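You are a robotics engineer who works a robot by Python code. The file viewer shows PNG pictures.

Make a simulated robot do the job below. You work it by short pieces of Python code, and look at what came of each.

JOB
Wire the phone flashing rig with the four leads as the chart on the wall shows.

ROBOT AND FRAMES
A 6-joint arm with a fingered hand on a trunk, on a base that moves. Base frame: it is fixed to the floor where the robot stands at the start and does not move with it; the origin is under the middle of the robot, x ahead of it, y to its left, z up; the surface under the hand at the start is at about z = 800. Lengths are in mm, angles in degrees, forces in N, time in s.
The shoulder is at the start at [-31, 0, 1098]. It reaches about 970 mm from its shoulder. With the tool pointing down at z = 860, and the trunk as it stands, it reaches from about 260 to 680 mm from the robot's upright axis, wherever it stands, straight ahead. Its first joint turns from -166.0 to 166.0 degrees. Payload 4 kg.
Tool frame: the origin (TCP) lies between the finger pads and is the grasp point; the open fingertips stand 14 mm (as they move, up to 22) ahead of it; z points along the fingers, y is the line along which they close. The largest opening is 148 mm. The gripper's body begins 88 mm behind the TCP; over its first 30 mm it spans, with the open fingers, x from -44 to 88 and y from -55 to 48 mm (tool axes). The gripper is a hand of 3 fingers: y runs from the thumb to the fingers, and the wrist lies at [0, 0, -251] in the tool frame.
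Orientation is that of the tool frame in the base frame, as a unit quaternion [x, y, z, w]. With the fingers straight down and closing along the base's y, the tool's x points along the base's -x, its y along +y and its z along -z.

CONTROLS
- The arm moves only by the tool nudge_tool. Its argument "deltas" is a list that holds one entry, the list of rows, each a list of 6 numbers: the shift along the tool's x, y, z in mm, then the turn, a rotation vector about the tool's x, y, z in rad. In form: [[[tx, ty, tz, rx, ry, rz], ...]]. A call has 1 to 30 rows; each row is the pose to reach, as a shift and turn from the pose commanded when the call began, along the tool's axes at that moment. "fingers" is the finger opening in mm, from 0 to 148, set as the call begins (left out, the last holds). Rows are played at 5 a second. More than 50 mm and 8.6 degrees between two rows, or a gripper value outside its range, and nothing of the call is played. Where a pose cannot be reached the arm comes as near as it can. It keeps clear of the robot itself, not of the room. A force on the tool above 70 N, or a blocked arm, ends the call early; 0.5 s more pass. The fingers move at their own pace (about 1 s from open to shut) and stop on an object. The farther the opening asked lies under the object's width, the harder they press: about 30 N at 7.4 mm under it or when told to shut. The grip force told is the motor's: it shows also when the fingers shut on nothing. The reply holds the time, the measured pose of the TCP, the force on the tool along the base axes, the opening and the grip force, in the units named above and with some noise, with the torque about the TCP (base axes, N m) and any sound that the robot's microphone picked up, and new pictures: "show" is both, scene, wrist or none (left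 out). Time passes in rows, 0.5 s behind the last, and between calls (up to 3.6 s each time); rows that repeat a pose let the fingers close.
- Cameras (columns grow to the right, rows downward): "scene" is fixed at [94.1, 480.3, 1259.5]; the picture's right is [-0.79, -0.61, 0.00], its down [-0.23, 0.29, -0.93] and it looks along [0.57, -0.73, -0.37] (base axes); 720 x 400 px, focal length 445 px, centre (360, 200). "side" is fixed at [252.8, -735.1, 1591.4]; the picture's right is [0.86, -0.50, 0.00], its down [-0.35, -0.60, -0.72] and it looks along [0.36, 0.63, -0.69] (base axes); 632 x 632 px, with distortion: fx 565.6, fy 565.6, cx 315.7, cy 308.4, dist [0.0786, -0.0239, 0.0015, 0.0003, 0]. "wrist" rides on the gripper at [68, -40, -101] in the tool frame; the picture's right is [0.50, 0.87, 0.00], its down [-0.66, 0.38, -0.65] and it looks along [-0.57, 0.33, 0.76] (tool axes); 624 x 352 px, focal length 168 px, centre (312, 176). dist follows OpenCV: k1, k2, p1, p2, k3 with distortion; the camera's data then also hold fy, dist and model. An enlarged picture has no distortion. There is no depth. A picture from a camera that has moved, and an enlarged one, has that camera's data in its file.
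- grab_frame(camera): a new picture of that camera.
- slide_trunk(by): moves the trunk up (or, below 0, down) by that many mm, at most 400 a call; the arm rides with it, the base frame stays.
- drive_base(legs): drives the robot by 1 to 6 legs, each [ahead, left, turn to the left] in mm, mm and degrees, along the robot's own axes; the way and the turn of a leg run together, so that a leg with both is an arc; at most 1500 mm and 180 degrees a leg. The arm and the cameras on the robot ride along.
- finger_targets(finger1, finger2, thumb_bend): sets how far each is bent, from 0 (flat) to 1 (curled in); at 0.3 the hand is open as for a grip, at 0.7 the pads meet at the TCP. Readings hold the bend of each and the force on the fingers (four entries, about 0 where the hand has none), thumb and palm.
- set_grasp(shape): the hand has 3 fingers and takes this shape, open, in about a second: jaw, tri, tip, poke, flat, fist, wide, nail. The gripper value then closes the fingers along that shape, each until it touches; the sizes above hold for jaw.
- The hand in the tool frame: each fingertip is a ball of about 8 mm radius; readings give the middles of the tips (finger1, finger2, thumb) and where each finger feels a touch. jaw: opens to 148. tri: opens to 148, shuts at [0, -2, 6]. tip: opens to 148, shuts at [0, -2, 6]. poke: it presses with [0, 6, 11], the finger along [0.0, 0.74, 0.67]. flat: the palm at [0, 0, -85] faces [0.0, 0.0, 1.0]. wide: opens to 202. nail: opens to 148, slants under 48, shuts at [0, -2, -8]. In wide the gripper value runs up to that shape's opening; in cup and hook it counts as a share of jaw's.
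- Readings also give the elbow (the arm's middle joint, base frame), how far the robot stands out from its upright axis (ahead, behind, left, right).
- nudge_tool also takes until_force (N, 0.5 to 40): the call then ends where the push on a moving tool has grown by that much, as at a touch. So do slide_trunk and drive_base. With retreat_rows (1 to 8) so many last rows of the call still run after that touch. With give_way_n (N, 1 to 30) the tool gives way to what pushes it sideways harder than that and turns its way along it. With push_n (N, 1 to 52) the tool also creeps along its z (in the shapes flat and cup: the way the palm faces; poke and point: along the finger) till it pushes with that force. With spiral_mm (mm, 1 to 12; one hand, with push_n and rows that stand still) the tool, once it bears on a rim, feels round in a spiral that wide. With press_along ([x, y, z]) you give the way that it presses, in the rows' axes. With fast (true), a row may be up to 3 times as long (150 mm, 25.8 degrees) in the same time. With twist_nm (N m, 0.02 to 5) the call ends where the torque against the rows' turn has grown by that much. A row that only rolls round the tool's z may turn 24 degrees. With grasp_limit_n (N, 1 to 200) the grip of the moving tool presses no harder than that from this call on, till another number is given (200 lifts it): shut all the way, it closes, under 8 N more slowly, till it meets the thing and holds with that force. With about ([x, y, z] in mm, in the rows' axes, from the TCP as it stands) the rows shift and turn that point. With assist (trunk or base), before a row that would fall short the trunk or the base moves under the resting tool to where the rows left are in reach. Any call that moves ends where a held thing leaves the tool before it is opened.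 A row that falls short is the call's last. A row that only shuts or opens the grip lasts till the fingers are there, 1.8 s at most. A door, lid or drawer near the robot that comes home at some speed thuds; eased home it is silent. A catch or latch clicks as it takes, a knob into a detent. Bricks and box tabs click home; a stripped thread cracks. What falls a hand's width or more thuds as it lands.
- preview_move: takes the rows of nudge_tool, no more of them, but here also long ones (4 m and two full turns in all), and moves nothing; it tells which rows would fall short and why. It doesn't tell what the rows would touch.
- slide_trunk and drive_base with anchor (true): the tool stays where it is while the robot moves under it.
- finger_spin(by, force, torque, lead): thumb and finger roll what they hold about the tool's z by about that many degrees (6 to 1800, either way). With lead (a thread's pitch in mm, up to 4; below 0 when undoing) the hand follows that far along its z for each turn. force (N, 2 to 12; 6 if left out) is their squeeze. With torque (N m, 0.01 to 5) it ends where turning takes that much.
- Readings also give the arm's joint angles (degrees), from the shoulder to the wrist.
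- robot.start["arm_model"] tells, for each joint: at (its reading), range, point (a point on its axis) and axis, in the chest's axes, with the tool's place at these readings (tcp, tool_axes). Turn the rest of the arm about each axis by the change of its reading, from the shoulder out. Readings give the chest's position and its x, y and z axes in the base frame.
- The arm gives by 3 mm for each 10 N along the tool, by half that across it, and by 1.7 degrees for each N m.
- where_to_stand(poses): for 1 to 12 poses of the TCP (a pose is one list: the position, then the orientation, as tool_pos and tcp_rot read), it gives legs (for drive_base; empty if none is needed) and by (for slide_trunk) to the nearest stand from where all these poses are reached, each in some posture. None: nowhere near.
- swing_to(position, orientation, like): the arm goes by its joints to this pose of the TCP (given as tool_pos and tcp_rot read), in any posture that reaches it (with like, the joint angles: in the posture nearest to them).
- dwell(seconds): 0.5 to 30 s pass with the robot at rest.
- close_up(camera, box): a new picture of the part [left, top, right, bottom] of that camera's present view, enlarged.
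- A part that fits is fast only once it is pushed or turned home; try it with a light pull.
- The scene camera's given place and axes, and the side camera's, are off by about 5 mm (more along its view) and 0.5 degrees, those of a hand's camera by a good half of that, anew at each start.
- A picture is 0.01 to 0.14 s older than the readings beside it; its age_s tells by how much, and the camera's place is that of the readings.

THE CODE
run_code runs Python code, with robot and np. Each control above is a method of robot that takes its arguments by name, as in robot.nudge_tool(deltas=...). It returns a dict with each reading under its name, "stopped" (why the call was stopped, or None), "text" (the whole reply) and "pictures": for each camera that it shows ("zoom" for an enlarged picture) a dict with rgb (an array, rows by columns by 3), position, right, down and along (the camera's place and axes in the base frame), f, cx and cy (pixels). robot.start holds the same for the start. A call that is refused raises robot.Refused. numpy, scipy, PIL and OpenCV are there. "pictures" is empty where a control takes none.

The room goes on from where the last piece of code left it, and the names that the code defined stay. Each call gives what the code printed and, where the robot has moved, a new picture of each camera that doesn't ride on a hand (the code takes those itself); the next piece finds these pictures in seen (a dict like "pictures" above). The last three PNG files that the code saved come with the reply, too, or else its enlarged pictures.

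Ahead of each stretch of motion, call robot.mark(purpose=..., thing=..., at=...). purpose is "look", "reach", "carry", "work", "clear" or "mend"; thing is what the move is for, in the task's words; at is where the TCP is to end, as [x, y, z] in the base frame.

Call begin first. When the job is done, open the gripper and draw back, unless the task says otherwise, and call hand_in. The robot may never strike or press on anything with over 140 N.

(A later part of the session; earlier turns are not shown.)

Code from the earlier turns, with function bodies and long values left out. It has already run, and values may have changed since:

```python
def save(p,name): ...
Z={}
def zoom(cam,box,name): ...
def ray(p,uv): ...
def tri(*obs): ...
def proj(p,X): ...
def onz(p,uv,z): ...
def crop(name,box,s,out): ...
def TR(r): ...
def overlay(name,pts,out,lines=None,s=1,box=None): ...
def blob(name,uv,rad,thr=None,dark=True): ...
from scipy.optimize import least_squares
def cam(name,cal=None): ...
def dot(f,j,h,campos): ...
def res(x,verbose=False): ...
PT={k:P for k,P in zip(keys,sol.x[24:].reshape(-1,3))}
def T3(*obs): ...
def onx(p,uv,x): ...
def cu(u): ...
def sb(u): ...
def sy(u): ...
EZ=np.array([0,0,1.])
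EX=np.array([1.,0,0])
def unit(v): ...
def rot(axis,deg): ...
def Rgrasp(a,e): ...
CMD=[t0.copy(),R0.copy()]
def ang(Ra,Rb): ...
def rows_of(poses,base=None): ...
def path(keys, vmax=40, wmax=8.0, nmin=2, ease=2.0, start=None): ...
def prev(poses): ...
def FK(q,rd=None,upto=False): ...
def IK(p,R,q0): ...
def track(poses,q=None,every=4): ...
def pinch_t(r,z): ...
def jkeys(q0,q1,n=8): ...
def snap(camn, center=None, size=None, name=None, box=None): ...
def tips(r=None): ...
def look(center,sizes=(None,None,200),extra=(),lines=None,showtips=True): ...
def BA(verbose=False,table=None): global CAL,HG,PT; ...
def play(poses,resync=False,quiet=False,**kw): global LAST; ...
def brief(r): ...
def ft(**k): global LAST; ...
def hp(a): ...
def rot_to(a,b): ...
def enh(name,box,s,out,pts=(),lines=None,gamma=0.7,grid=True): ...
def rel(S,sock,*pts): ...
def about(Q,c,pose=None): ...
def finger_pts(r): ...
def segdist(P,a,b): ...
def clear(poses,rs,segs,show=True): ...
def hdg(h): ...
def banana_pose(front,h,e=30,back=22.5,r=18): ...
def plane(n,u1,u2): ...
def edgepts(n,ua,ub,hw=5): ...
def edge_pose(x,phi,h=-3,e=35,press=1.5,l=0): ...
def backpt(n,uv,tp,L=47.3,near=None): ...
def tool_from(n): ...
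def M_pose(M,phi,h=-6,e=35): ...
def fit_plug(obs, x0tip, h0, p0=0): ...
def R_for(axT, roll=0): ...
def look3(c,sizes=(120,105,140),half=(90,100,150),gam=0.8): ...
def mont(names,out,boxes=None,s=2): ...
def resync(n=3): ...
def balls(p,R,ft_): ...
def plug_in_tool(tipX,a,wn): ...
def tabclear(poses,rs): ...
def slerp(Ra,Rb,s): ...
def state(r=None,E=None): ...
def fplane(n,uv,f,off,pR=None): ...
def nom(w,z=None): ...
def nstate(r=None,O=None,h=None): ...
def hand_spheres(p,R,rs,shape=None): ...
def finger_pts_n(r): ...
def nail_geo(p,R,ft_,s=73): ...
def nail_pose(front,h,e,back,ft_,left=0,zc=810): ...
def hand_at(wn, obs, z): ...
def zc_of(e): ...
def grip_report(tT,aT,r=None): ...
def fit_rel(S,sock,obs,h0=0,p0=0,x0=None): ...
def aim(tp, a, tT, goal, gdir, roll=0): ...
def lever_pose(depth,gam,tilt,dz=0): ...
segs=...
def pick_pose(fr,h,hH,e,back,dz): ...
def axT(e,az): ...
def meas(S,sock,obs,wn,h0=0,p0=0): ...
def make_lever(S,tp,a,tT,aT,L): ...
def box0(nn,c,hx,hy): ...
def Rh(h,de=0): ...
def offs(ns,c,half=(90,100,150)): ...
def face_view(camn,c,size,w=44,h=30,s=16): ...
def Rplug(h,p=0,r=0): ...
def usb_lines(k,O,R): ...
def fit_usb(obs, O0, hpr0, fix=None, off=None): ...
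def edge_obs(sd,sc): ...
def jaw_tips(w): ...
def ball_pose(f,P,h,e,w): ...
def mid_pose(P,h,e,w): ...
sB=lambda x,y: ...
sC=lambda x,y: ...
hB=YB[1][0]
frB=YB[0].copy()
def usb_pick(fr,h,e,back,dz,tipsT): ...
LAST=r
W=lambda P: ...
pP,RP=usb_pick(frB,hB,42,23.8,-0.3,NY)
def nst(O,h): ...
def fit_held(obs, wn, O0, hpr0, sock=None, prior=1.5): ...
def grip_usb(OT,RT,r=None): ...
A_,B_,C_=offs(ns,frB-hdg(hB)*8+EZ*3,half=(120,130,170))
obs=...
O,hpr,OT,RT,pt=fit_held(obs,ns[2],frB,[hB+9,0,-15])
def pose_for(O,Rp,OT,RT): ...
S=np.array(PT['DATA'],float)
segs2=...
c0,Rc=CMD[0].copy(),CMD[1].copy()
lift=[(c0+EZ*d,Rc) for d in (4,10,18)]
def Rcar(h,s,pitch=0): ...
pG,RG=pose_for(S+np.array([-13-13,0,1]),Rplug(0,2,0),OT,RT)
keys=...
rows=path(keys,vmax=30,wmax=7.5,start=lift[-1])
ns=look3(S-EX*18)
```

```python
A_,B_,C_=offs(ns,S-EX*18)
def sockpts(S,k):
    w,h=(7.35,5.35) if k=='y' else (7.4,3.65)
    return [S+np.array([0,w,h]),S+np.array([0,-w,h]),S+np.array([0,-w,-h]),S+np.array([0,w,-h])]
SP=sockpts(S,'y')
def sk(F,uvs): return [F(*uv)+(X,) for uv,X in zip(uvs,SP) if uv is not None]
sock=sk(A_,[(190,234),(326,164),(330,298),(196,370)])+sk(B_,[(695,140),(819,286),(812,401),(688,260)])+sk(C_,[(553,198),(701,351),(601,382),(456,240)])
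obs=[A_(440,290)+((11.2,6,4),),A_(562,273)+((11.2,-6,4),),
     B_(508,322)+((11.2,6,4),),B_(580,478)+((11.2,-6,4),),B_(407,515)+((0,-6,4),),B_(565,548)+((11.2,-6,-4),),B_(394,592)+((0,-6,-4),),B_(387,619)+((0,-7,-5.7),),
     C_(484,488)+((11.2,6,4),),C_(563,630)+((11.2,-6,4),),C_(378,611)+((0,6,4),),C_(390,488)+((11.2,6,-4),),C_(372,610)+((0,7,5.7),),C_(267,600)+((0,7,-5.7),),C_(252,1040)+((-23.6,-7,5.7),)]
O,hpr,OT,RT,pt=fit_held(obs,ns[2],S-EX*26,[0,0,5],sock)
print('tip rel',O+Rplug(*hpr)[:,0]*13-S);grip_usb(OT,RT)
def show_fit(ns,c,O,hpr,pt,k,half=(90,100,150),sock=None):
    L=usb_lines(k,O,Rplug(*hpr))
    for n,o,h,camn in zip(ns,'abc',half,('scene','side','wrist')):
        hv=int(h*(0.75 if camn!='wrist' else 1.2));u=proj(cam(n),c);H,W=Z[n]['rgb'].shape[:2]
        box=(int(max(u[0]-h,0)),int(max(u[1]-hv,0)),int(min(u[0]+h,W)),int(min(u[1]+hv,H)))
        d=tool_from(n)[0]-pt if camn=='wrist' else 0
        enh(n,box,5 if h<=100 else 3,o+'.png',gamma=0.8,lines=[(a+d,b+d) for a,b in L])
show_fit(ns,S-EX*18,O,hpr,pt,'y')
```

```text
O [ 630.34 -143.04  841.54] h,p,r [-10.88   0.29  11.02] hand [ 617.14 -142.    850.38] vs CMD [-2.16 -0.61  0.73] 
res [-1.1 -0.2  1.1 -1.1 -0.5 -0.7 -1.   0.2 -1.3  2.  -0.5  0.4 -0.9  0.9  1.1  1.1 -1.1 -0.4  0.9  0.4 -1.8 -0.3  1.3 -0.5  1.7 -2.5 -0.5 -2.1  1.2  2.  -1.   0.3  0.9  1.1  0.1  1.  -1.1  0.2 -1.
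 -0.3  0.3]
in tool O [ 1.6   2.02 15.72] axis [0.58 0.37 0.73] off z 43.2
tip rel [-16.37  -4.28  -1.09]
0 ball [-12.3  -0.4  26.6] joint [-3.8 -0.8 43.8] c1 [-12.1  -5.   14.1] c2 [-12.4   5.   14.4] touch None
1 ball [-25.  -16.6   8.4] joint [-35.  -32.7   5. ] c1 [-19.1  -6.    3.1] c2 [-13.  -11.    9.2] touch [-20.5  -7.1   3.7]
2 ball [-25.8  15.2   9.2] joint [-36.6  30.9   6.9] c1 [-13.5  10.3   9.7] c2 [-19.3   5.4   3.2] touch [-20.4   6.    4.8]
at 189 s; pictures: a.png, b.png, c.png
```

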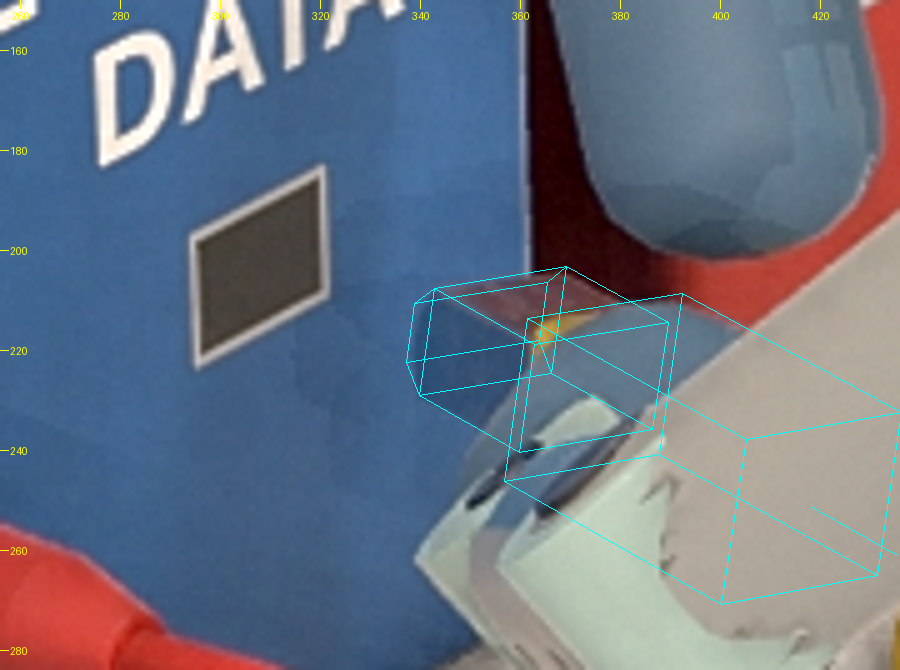

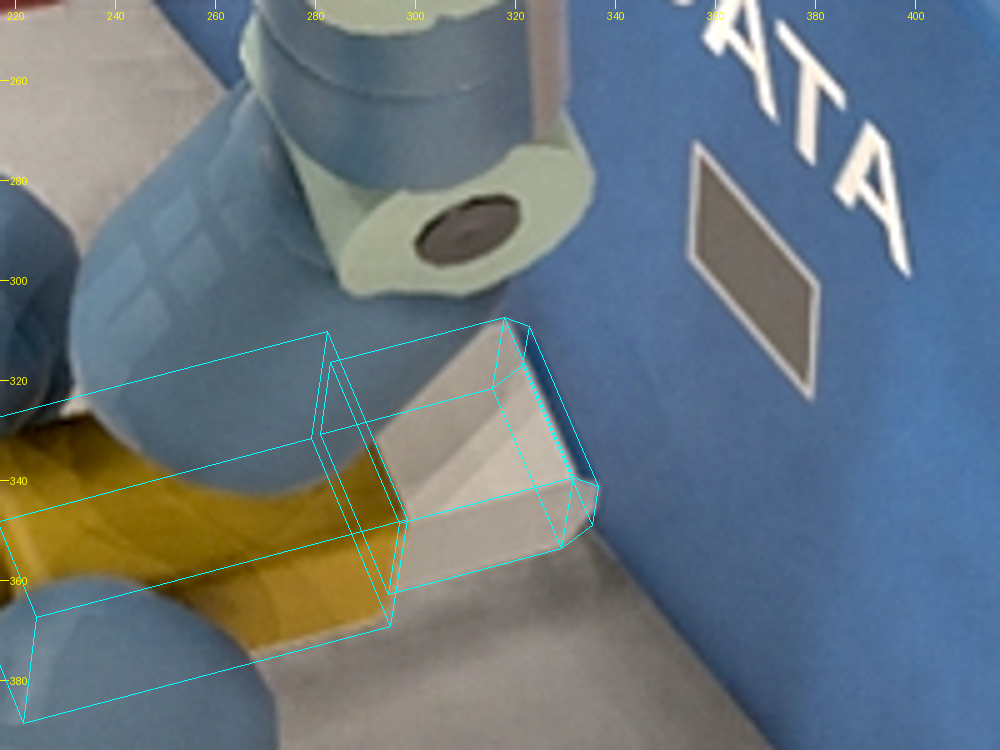

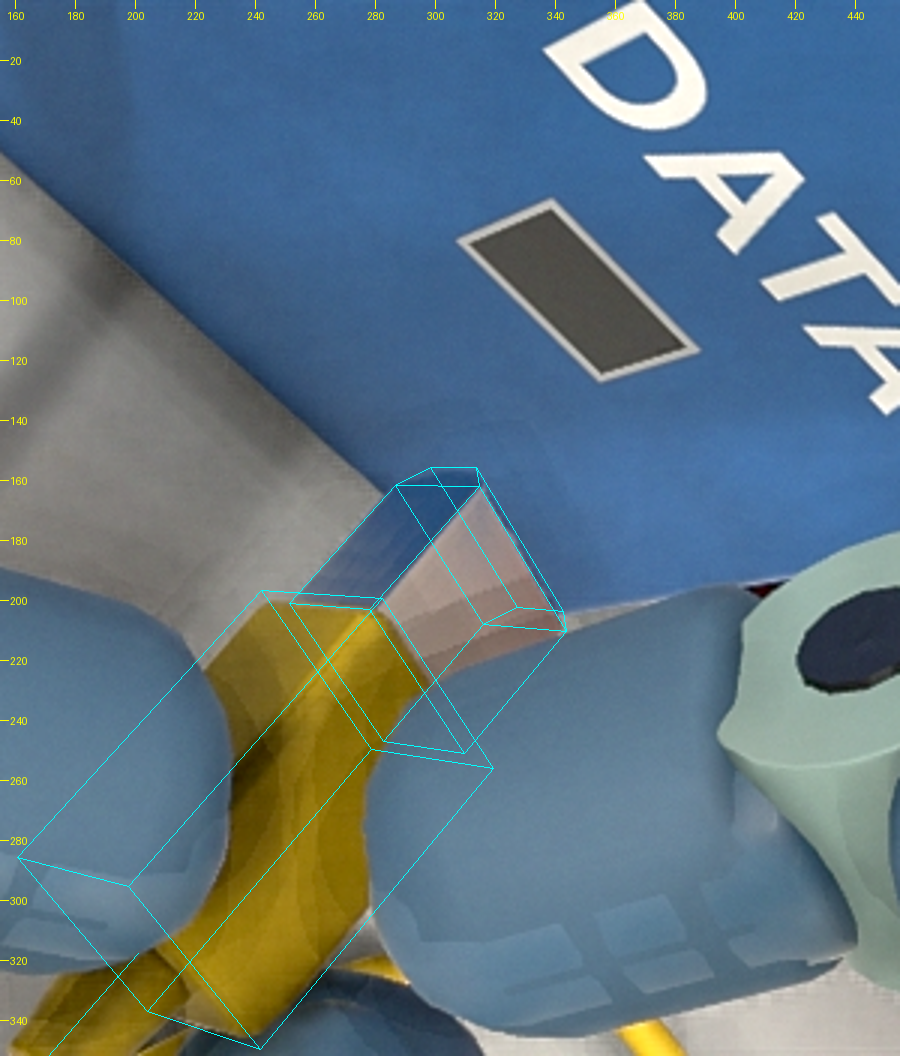

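```python
CMD[0]=pt.copy()
def tip_pose(tip,hpr_,OT,RT,l): Rp=Rplug(*hpr_);return pose_for(np.array(tip)-Rp[:,0]*l,Rp,OT,RT)
pG,RG=tip_pose(S+np.array([-4.5,0,0]),(0,1.5,0),OT,RT,13)
rows=path([(pG,RG)],vmax=8,wmax=4.5,ease=1)
clear(rows,[10,15,15],segs2[-2:]);track(rows,every=2)
robot.mark(purpose='carry',thing='yellow lead plug to cradle DATA',at=pG.tolist())
r=play(rows,until_force=4)
ns=look3(S-EX*12)
```

```text
[ 618.57 -141.87  850.47] [17.63  9.02 21.57 30.25]
[ 621.45 -141.61  850.63] [16.33  8.19 18.39 31.72]
[ 624.32 -141.35  850.79] [15.17  7.61 15.31 33.26]
[ 627.19 -141.09  850.95] [14.16  7.21 12.33 34.87]
[ 628.63 -140.96  851.03] [13.71  6.96 10.87 35.71]
0 [ 618.57 -141.87  850.47] [-11.03  35.93   0.   119.92  12.91 -33.84  68.81] 0.0
2 [ 624.32 -141.35  850.79] [-10.76  36.14   0.   118.77  12.22 -32.67  61.43] 0.0
4 [ 628.63 -140.96  851.03] [-10.56  36.31   0.   117.89  11.75 -31.74  55.88] 0.0
t 190.7 stopped None pos [ 629.5 -138.8  847.3] err [ 0.87  2.16 -3.73] angerr 0.73 F [0.5, 0.2, -0.2] T [0.02, 0.01, -0.02] w 13.4 ff 4.9 [0.1, 5.0, 0.0, 0.0, 5.0, 0.0] bend [0.74, 0.71, 0.59] tips [[9.8, 5.8, -11.5], [-13.6, 7.6, -7.8], [0.2, -14.9, -7.9]] q [-10.9, 36.6, 0.0, 117.1, 12.7, -30.6, 55.3]
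  extra {'touch': [None, [-12.1, 1.2, -1.7], [-4.5, -11.3, -3.0]]}
['scene289', 'side290', 'wrist291'] [ 630.66 -139.87  849.69]
at 191 s; pictures: scene, side, a.png, b.png, c.png
```

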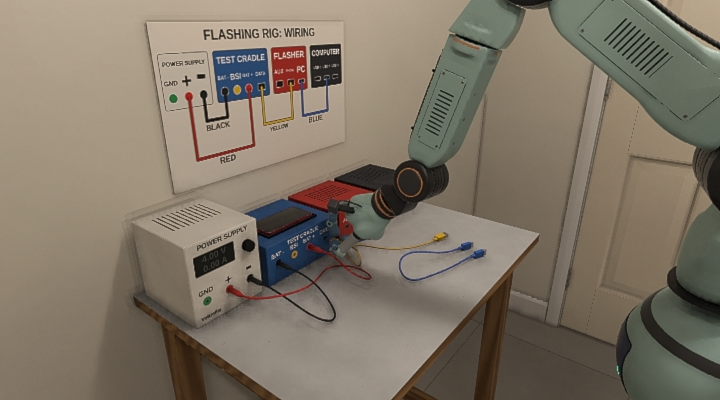

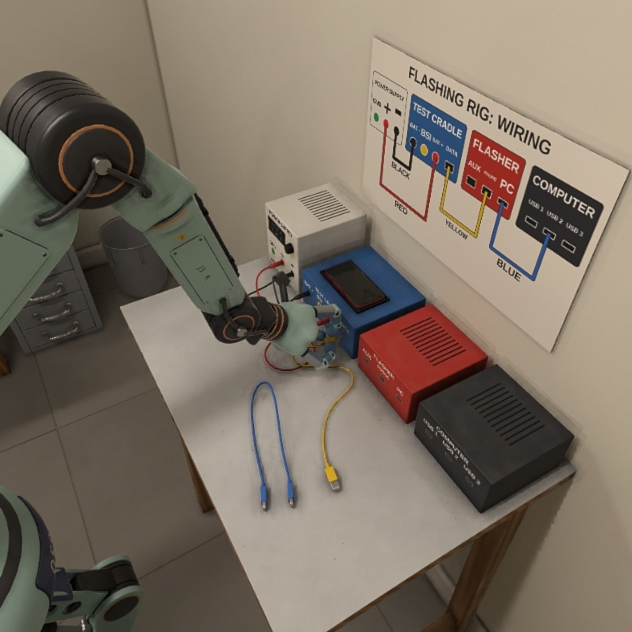

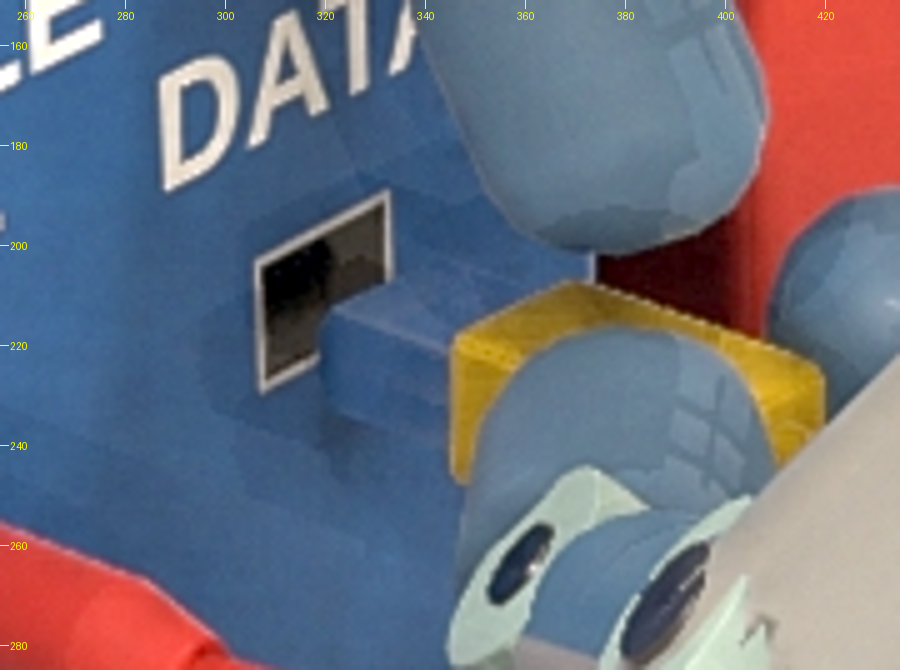

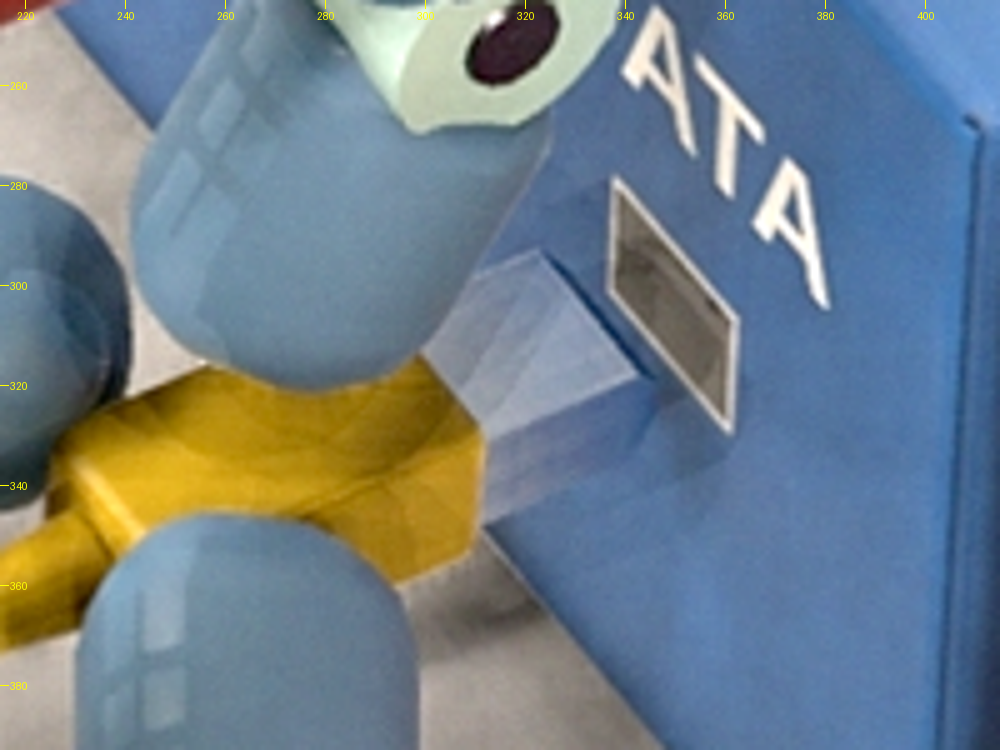

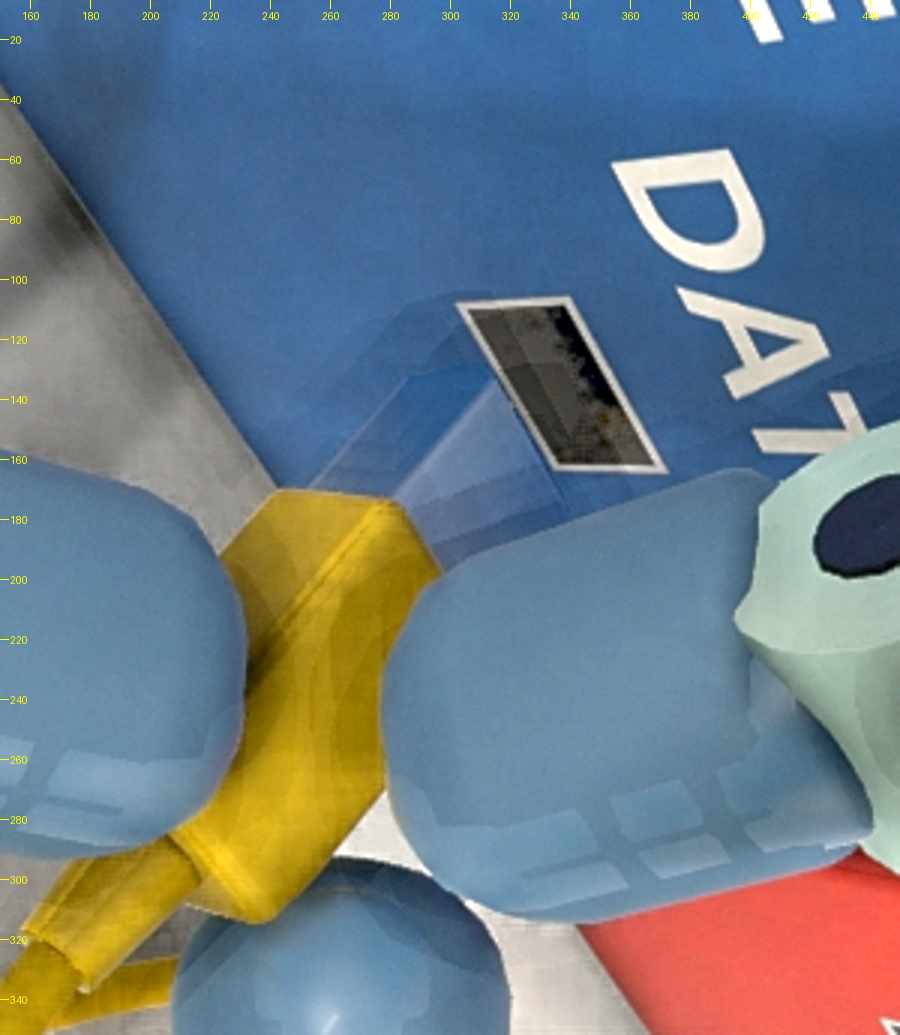

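```python
A_,B_,C_=offs(ns,S-EX*12)
sock=sk(A_,[(254,259),(390,189),None,(260,395)])+sk(B_,[(614,174),(739,319),(732,436),(607,293)])+sk(C_,[(570,296),(668,473),(556,472),(454,302)])
obs=[A_(337,313)+((11.2,6,4),),A_(451,335)+((0,6.7,5.4),),A_(451,483)+((0,6.7,-5.4),),A_(580,280)+((0,-6.7,5.4),),A_(827,372)+((-23.3,-6.7,5.4),),
     B_(540,250)+((11.2,6,4),),B_(636,375)+((11.2,-6,4),),B_(486,437)+((0,-6,4),),B_(483,523)+((0,-6,-4),),B_(474,550)+((0,-6.7,-5.4),),
     C_(497,378)+((11.2,6,4),),C_(565,508)+((11.2,-6,4),),C_(410,373)+((11.2,6,-4),),C_(397,498)+((0,6,4),),C_(392,498)+((0,6.7,5.4),),C_(277,488)+((0,6.7,-5.4),),C_(264,925)+((-23.3,-6.7,5.4),)]
O,hpr,OT,RT,pt=fit_held(obs,ns[2],S-EX*18,[0,0,0],sock)
print('tip rel',O+Rplug(*hpr)[:,0]*13-S);grip_usb(OT,RT)
show_fit(ns,S-EX*12,O,hpr,pt,'y')
```

```text
O [ 642.03 -140.84  841.36] h,p,r [0.16 0.14 3.17] hand [ 628.36 -140.16  851.25] vs CMD [-0.27  0.8   0.22] 
res [-0.8 -0.9 -0.5  0.6 -0.9 -0.5 -1.2 -0.3  1.  -0.1 -1.4 -0.9  0.5  0.2 -0.8  1.5 -1.7  1.5  1.1  0.6 -0.9 -0.2  1.8  2.8 -0.8 -0.1 -2.3  0.3  1.1 -1.3  1.2 -1.8  1.4  0.2 -0.8 -0.2  0.5  0.7 -0.3
 -0.2 -0.4 -0.1 -0.1  0.4  0.1]
in tool O [ 0.77  2.08 16.75] axis [0.56 0.36 0.74] off z 41.9
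tip rel [-4.45  0.41 -1.3 ]
0 ball [-13.4   1.5  28.6] joint [-5.4  2.1 46. ] c1 [-12.9  -3.7  16.4] c2 [-13.2   6.3  16.2] touch None
1 ball [-25.9 -14.8   9. ] joint [-35.7 -31.    6.3] c1 [-19.7  -4.5   3.2] c2 [-13.8  -9.2   9.8] touch [-21.3  -6.2   3.8]
2 ball [-26.3  16.2   8.9] joint [-37.   31.8   5.5] c1 [-14.   11.4   9.9] c2 [-19.6   6.1   3.6] touch [-22.5   8.5   4.6]
at 191 s; pictures: a.png, b.png, c.png
```

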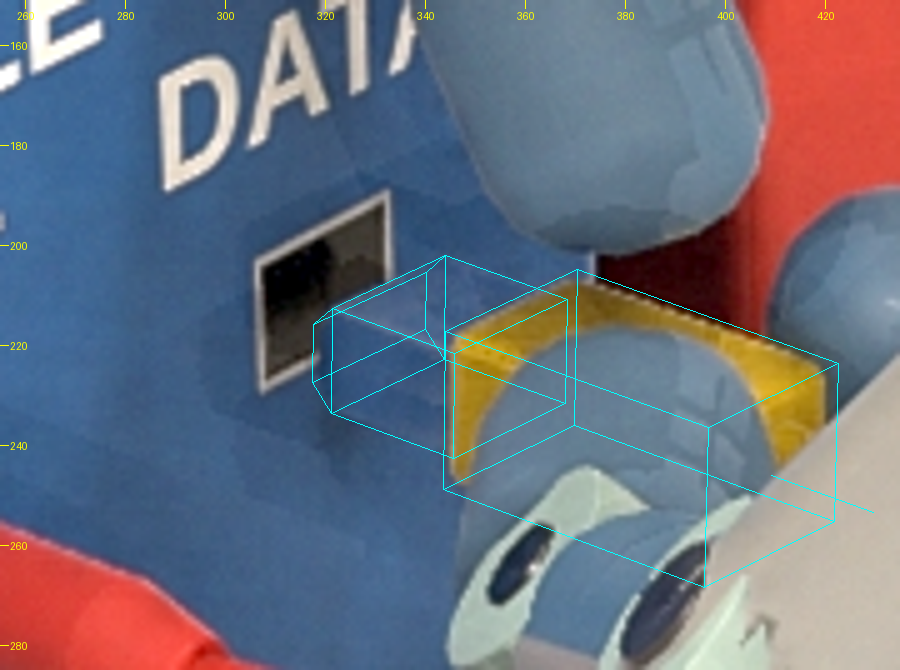

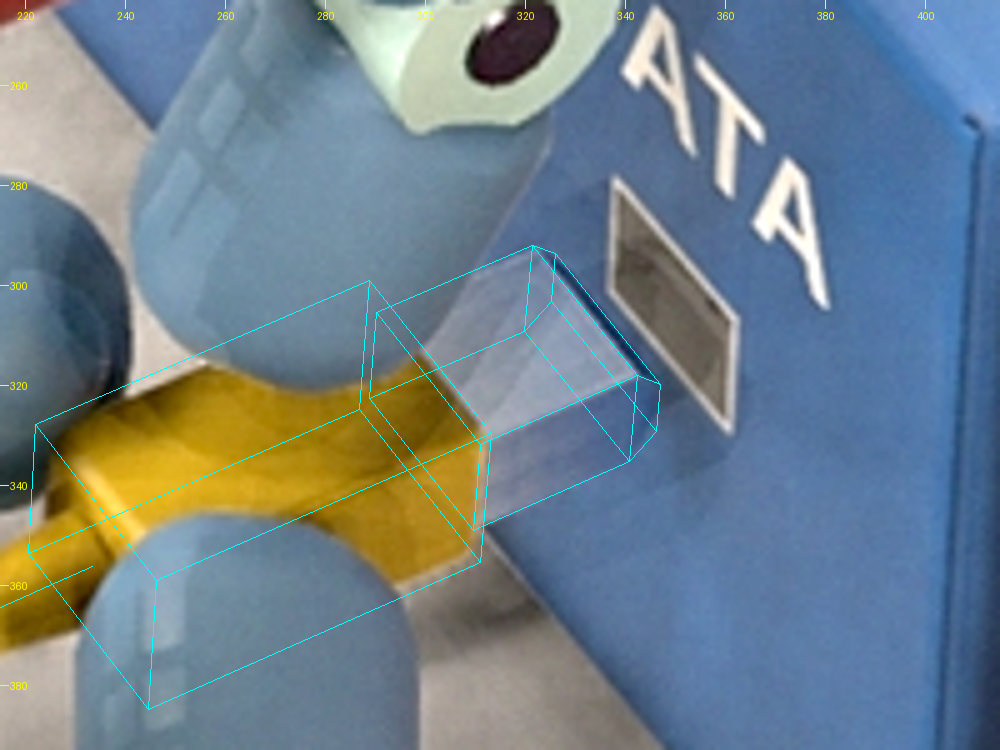

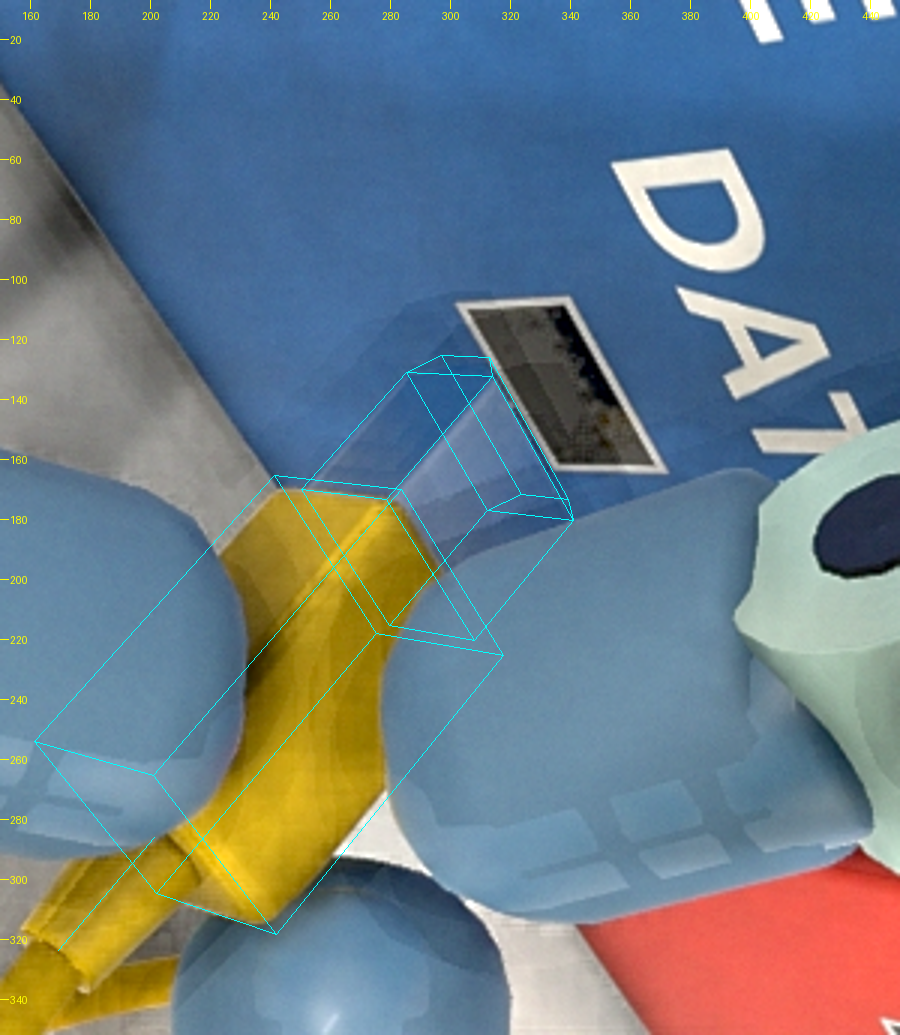

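```python
CMD[0]=pt.copy()
def make_up(S,OT,RT,l,piv):
    OT,RT=OT.copy(),RT.copy();CT=OT+RT@np.array(piv,float)
    def up(depth,tilt=0,dy=0,dz=0,h=0,p=0,r=0):
        Rp=Rplug(h,p,r);O=S+np.array([depth,dy,dz])-Rp[:,0]*l;C=O+Rp@np.array(piv,float)
        R=rot(Rp[:,1],-tilt)@Rp@RT.T;return C-R@CT,R
    return up
up=make_up(S,OT,RT,13,(-21,0,4))
seq=[dict(depth=-3,r=1.5,dz=0.2),dict(depth=-1.5,r=0.7,dz=0.2),dict(depth=0,r=.5,dz=.1),dict(depth=1.5,r=.5),dict(depth=3,r=.5),dict(depth=4.5,r=.5,tilt=1),dict(depth=6,r=.5,tilt=2.5),dict(depth=7.5,r=.5,tilt=4)]
rows=[up(**s) for s in seq]
print(CMD[0]);clear(rows,[11,15,15],segs2[-2:])
robot.mark(purpose='work',thing='yellow lead plug into cradle DATA',at=up(13,9)[0].tolist())
r=play(rows,until_force=5)
ns=look3(S-EX*12)
```

```text
[ 628.36 -140.16  851.25]
[ 629.83 -140.21  852.79] [12.49  6.88  8.99 38.44]
[ 631.33 -140.07  852.78] [11.18  6.28  7.49 38.3 ]
[ 632.83 -140.04  852.67] [ 9.99  5.94  5.99 38.09]
[ 634.33 -140.04  852.57] [ 8.89  5.71  4.49 37.99]
[ 635.83 -140.04  852.57] [ 7.85  5.56  2.99 37.99]
[ 637.23 -140.04  852.7 ] [ 6.8   5.11  2.18 37.7 ]
[ 638.57 -140.04  852.89] [ 5.78  4.31  1.73 37.28]
[ 639.9  -140.04  853.07] [ 4.81  3.52  1.28 36.85]
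t 192.9 stopped None pos [ 640.6 -137.7  851.3] err [ 0.7   2.34 -1.77] angerr 0.56 F [-2.8, 0.0, 0.1] T [0.0, 0.0, -0.01] w 13.4 ff 9.9 [0.0, 8.3, 0.1, 0.0, 8.2, 0.1] bend [0.76, 0.71, 0.59] tips [[7.4, 4.5, -11.9], [-12.9, 7.9, -7.8], [0.2, -14.9, -7.9]] q [-12.0, 38.3, 0.0, 116.3, 16.7, -35.9, 50.6]
  extra {'touch': [None, [-11.4, 1.8, -2.1], [-4.1, -9.6, -2.6]]}
['scene292', 'side293', 'wrist294'] [ 641.35 -140.97  850.65]
at 193 s; pictures: scene, side, a.png, b.png, c.png
```

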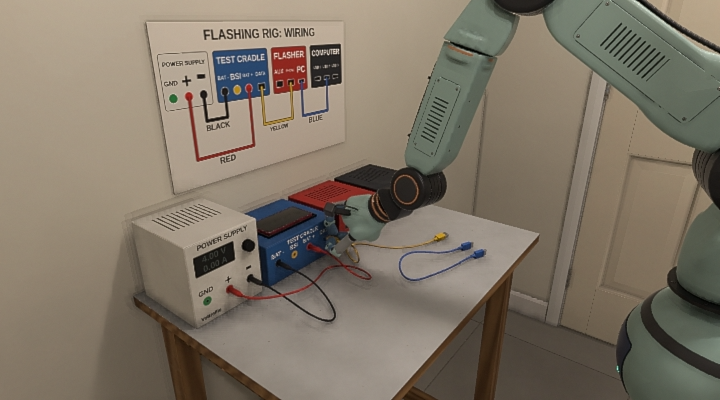

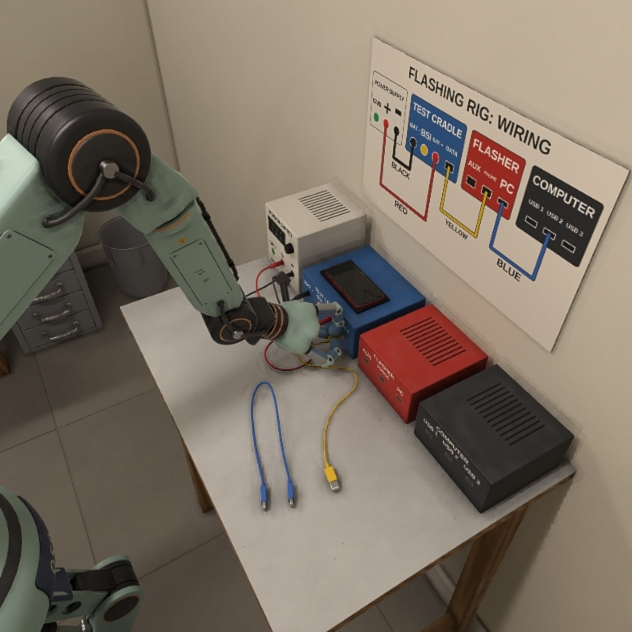

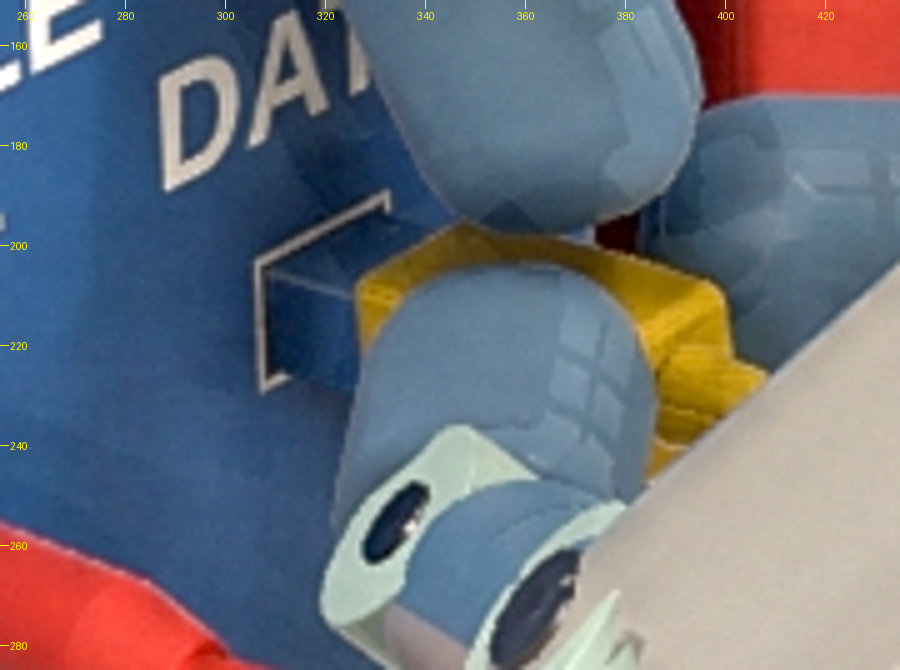

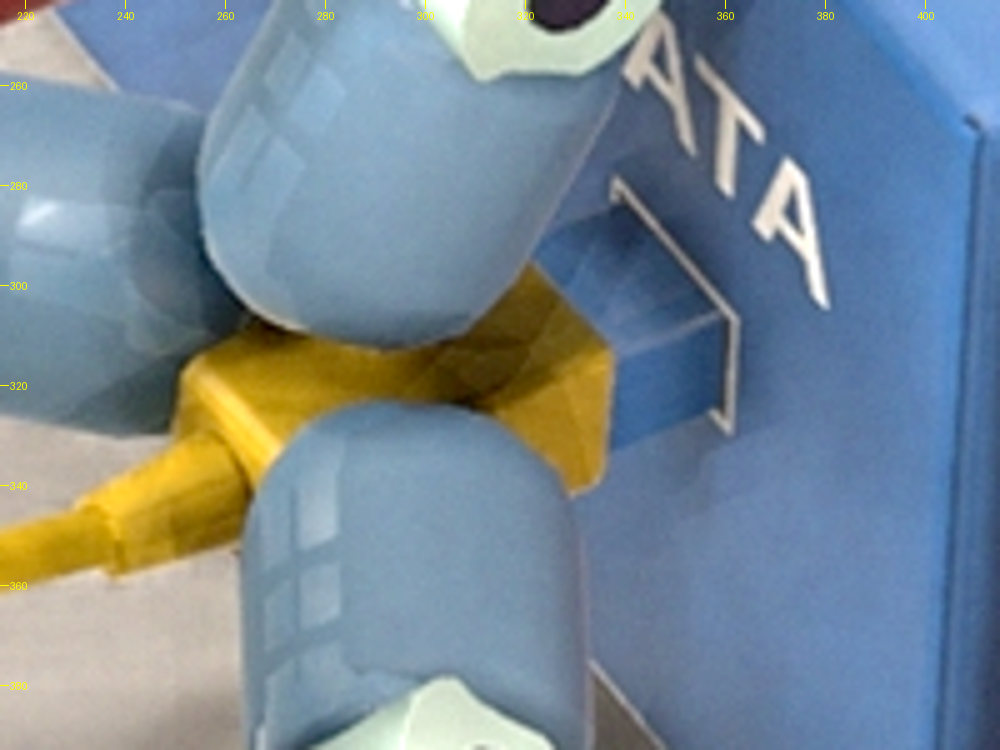

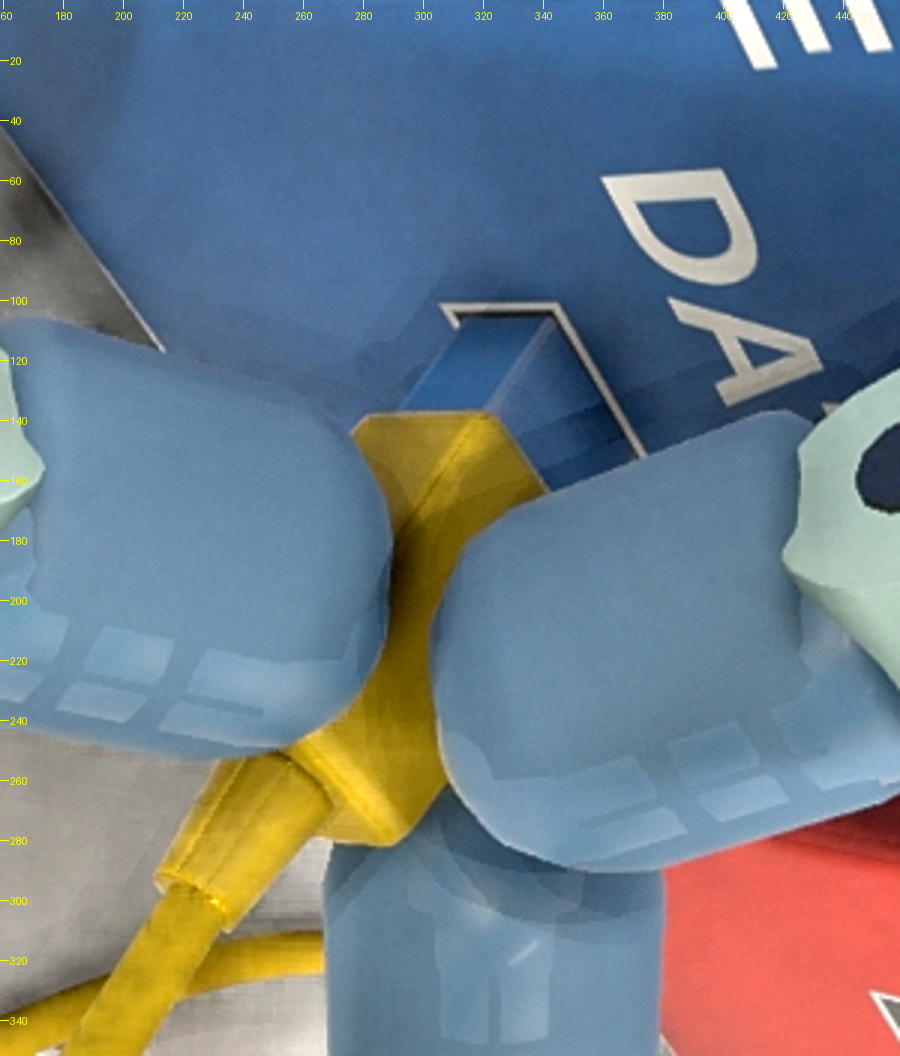

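```python
seq=[(8.5,5),(10,6.5),(11.5,8),(13,9.5),(14.5,11),(16,12),(17.5,12.5),(19,12.5),(20,12.5),(20,12.5)]
rows=[up(d,t,r=.5) for d,t in seq]
act=[up(min(d-1.5,14.5),t,r=.5) for d,t in seq]
C=clear(act,[7,15,15],segs2[-2:])
if C[:,0].min()>-1.5 and C[:,2].min()>-1:
    r=play(rows,until_force=14,fingers=7,grasp_limit_n=15)
    ns=look3(S-EX*12)
```

```text
[ 639.29 -140.04  853.19] [ 5.03  3.19  4.68 36.56]
[ 640.62 -140.04  853.37] [ 4.11  2.42  4.18 36.14]
[ 641.94 -140.04  853.54] [ 3.26  1.67  3.69 35.71]
[ 643.26 -140.05  853.7 ] [ 2.51  0.7   3.2  35.28]
[ 644.57 -140.05  853.87] [ 1.87 -0.33  2.72 34.86]
[ 645.95 -140.05  853.97] [ 1.38 -1.08  1.9  34.57]
[ 645.88 -140.05  854.02] [ 1.36 -1.34  2.24 34.43]
[ 645.88 -140.05  854.02] [ 1.36 -1.34  2.24 34.43]
[ 645.88 -140.05  854.02] [ 1.36 -1.34  2.24 34.43]
[ 645.88 -140.05  854.02] [ 1.36 -1.34  2.24 34.43]
t 195.4 stopped None pos [ 650.4 -137.4  851.5] err [-0.98  2.65 -2.52] angerr 0.58 F [-7.3, -0.9, 0.9] T [-0.02, 0.02, 0.05] w 8.8 ff 6.5 [0.3, 9.1, 0.0, 0.0, 9.6, 0.0] bend [0.76, 0.71, 0.61] tips [[5.5, 3.4, -12.2], [-10.7, 10.6, -7.1], [0.1, -13.0, -8.9]] q [-12.2, 42.0, 0.0, 116.9, 14.5, -48.3, 53.2]
  extra {'touch': [None, [-8.8, 5.1, -1.0], [-3.5, -8.9, -0.9]]}
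['scene295', 'side296', 'wrist297'] [ 650.39 -139.99  851.72]
at 195 s; pictures: scene, side, a.png, b.png, c.png
```

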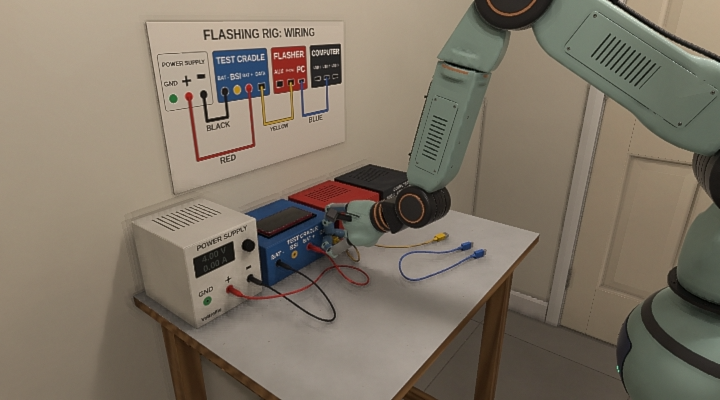

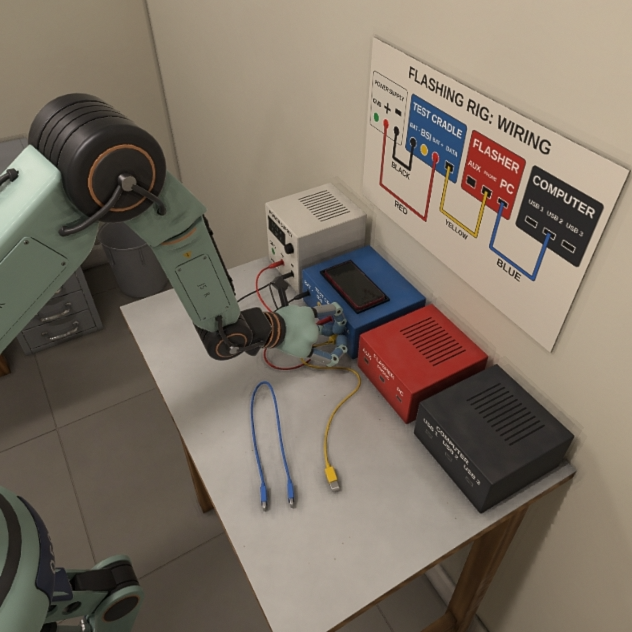

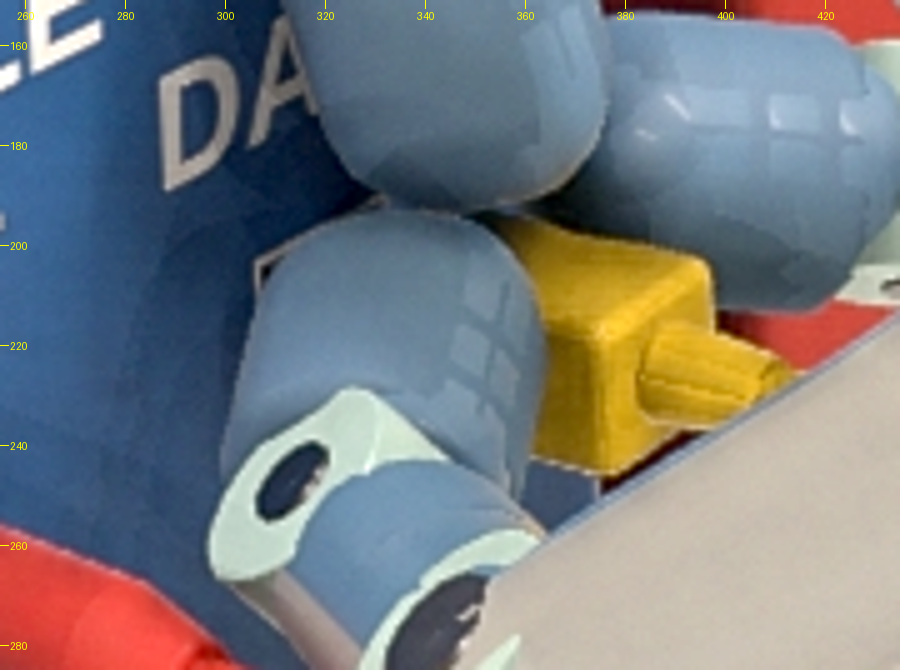

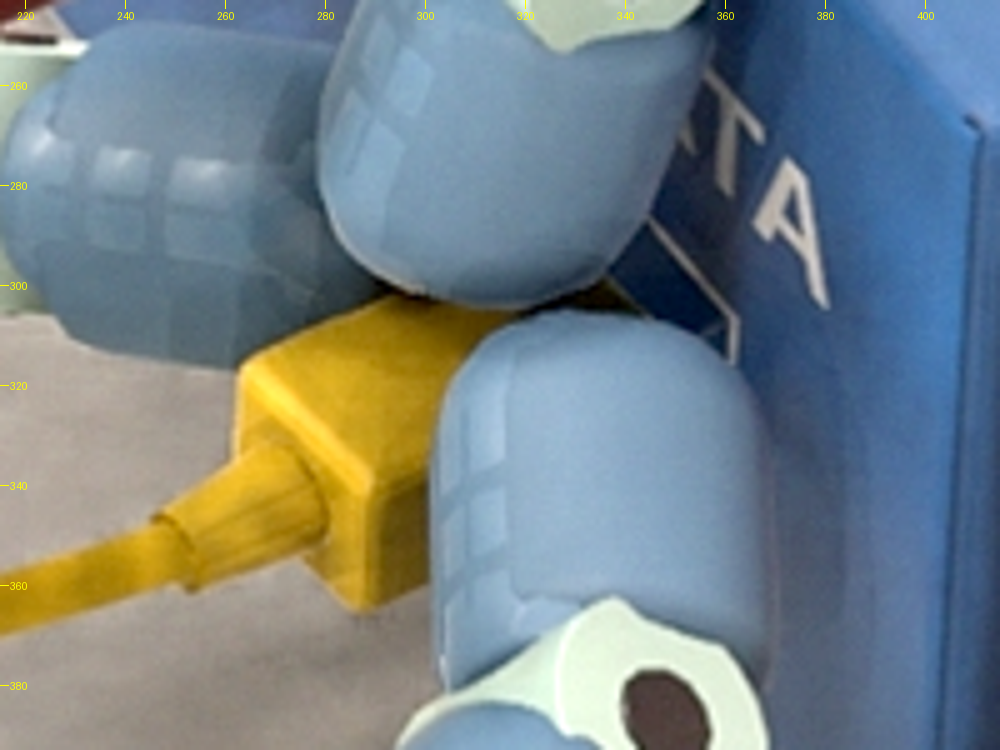

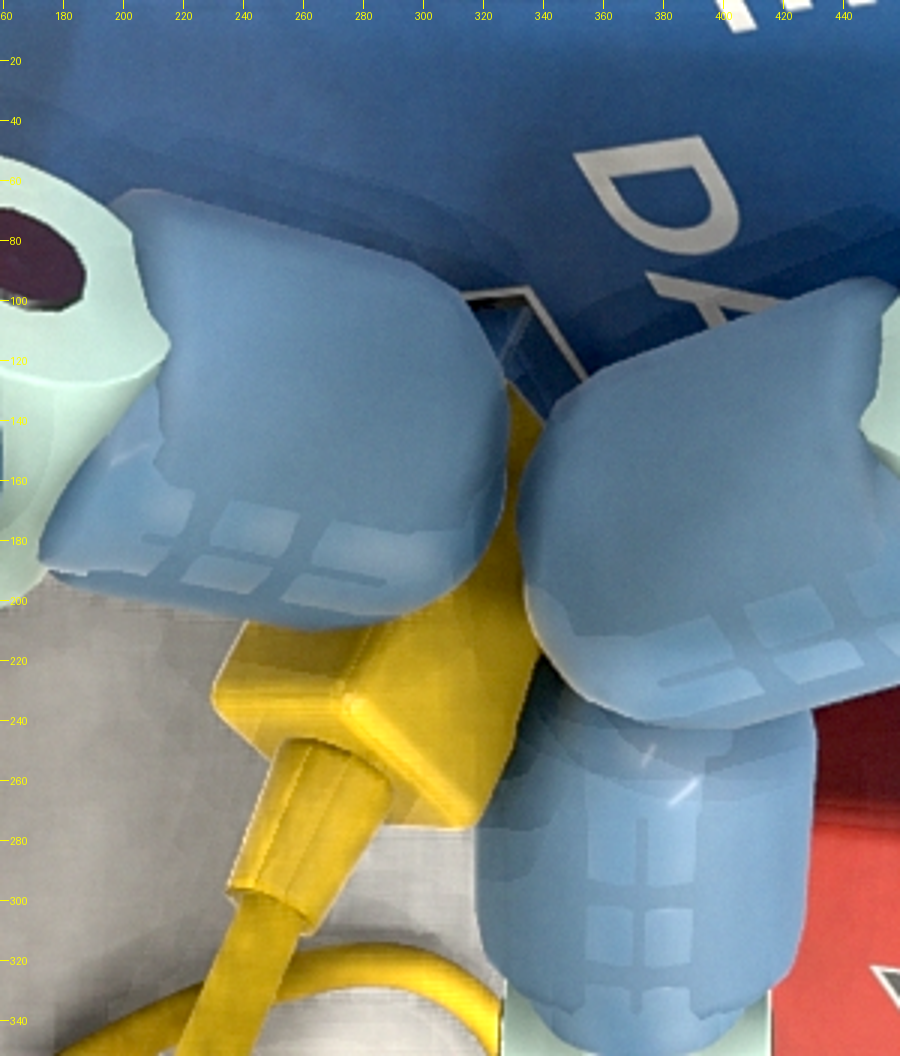

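```python
A_,B_,C_=offs(ns,S-EX*12)
sock=sk(A_,[(254,259),None,None,None])+sk(B_,[None,(739,319),None,None])+sk(C_,[(528,286),None,None,None])
obs=[A_(711,262)+((-23.3,-6.7,5.4),),A_(598,330)+((-23.3,6.7,5.4),),A_(606,478)+((-23.3,6.7,-5.4),),
     B_(238,366)+((-23.3,6.7,5.4),),B_(374,487)+((-23.3,-6.7,5.4),),B_(360,614)+((-23.3,-6.7,-5.4),),B_(172,552)+((-32.6,0,0),),
     C_(347,705)+((-23.3,6.7,5.4),),C_(471,829)+((-23.3,-6.7,5.4),),C_(210,700)+((-23.3,6.7,-5.4),),C_(268,912)+((-32.6,0,0),),C_(508,378)+((0,6.7,5.4),)]
O,hpr,OT,RT,pt=fit_held(obs,ns[2],S-EX*4,[0,0,0],sock)
print('tip rel',O+Rplug(*hpr)[:,0]*13-S);grip_usb(OT,RT)
def cone_pose(X,e=28,roll=10,h=0):
    R=rot(EX,roll)@Rgrasp(hdg(h),e);return np.array(X,float)-R@np.array([0,0,1.0]),R
Xc=np.array([O[0]-23.6-5.5,S[1],S[2]])
pc,Rcn=cone_pose(Xc);print(pc)
for w in (22,3):
    print(w);g=nail_geo(pc,Rcn,nom(w,-8 if w>10 else -9))
    for x in g: print({k:np.round(v-Xc,1).tolist() for k,v in x.items()})
    clear([(pc,Rcn),(pc+EX*10,Rcn)],[(w+16)/2]*3,segs2[-2:])
```

```text
O [ 654.29 -142.03  843.39] h,p,r [ 5.06 -2.08  0.76] hand [ 649.67 -140.38  853.68] vs CMD [-1.71 -0.33 -0.35] 
res [ 0.4 -0.1  0.6  0.6  0.3 -0.6 -0.  -1.4 -0.6  1.4  0.   0.8  0.5 -0.3 -0.8 -0.3  1.   1.3 -0.9 -0.5  0.8 -0.6  0.1 -1.2 -0.1  1.  -0.8 -0.2 -0.2]
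in tool O [-6.63 -2.02  9.05] axis [0.43 0.17 0.89] off z 27.6
tip rel [7.75 0.33 0.23]
0 ball [-12.2   2.9  24.2] joint [-8.7  3.2 43.1] c1 [-9.1 -2.7 12.5] c2 [-8.4  7.3 12.2] touch None
1 ball [-15.4 -14.    9.5] joint [-25.7 -29.4   4.3] c1 [-7.1 -4.4  5.4] c2 [-3.5 -9.5 13.3] touch [-8.6 -6.5  6.3]
2 ball [-16.1  16.5   7.3] joint [-24.2  32.8   1.2] c1 [-4.9 10.7 11.3] c2 [-9.2  5.7  3.8] touch [-8.6  8.2  3.7]
[ 624.31 -141.29  843.15]
22
{'ball': [1.5, -4.1, 23.4], 'joint': [5.2, -7.4, 41.9], 'c1': [4.8, -7.0, 10.9], 'c2': [4.8, 2.9, 12.6]}
{'ball': [-13.8, -17.6, -8.1], 'joint': [-23.0, -32.3, -16.3], 'c1': [-6.2, -6.9, -10.2], 'c2': [-2.1, -13.1, -3.5]}
{'ball': [-13.8, 19.3, -1.6], 'joint': [-23.0, 36.0, -4.3], 'c1': [-2.1, 13.6, 1.2], 'c2': [-6.2, 10.0, -7.2]}
[ 624.31 -141.29  843.15] [13.42 -4.11 19.43 16.15]
[ 634.31 -141.29  843.15] [ 4.94 -5.17  9.43 16.15]
3
{'ball': [-3.8, -2.7, 15.6], 'joint': [-0.2, -6.0, 34.2], 'c1': [-0.5, -5.6, 3.1], 'c2': [-0.5, 4.2, 4.8]}
{'ball': [-12.4, -10.3, -2.1], 'joint': [-21.7, -25.0, -10.3], 'c1': [-4.9, 0.4, -4.2], 'c2': [-0.8, -5.9, 2.5]}
{'ball': [-12.4, 10.4, 1.5], 'joint': [-21.7, 27.0, -1.1], 'c1': [-0.8, 4.6, 4.4], 'c2': [-4.9, 1.0, -4.0]}
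[ 624.31 -141.29  843.15] [15.83  1.55 23.49 21.23]
[ 634.31 -141.29  843.15] [ 9.16  0.2  13.49 21.23]
at 195 s; pictures: none, as the robot has not moved
```

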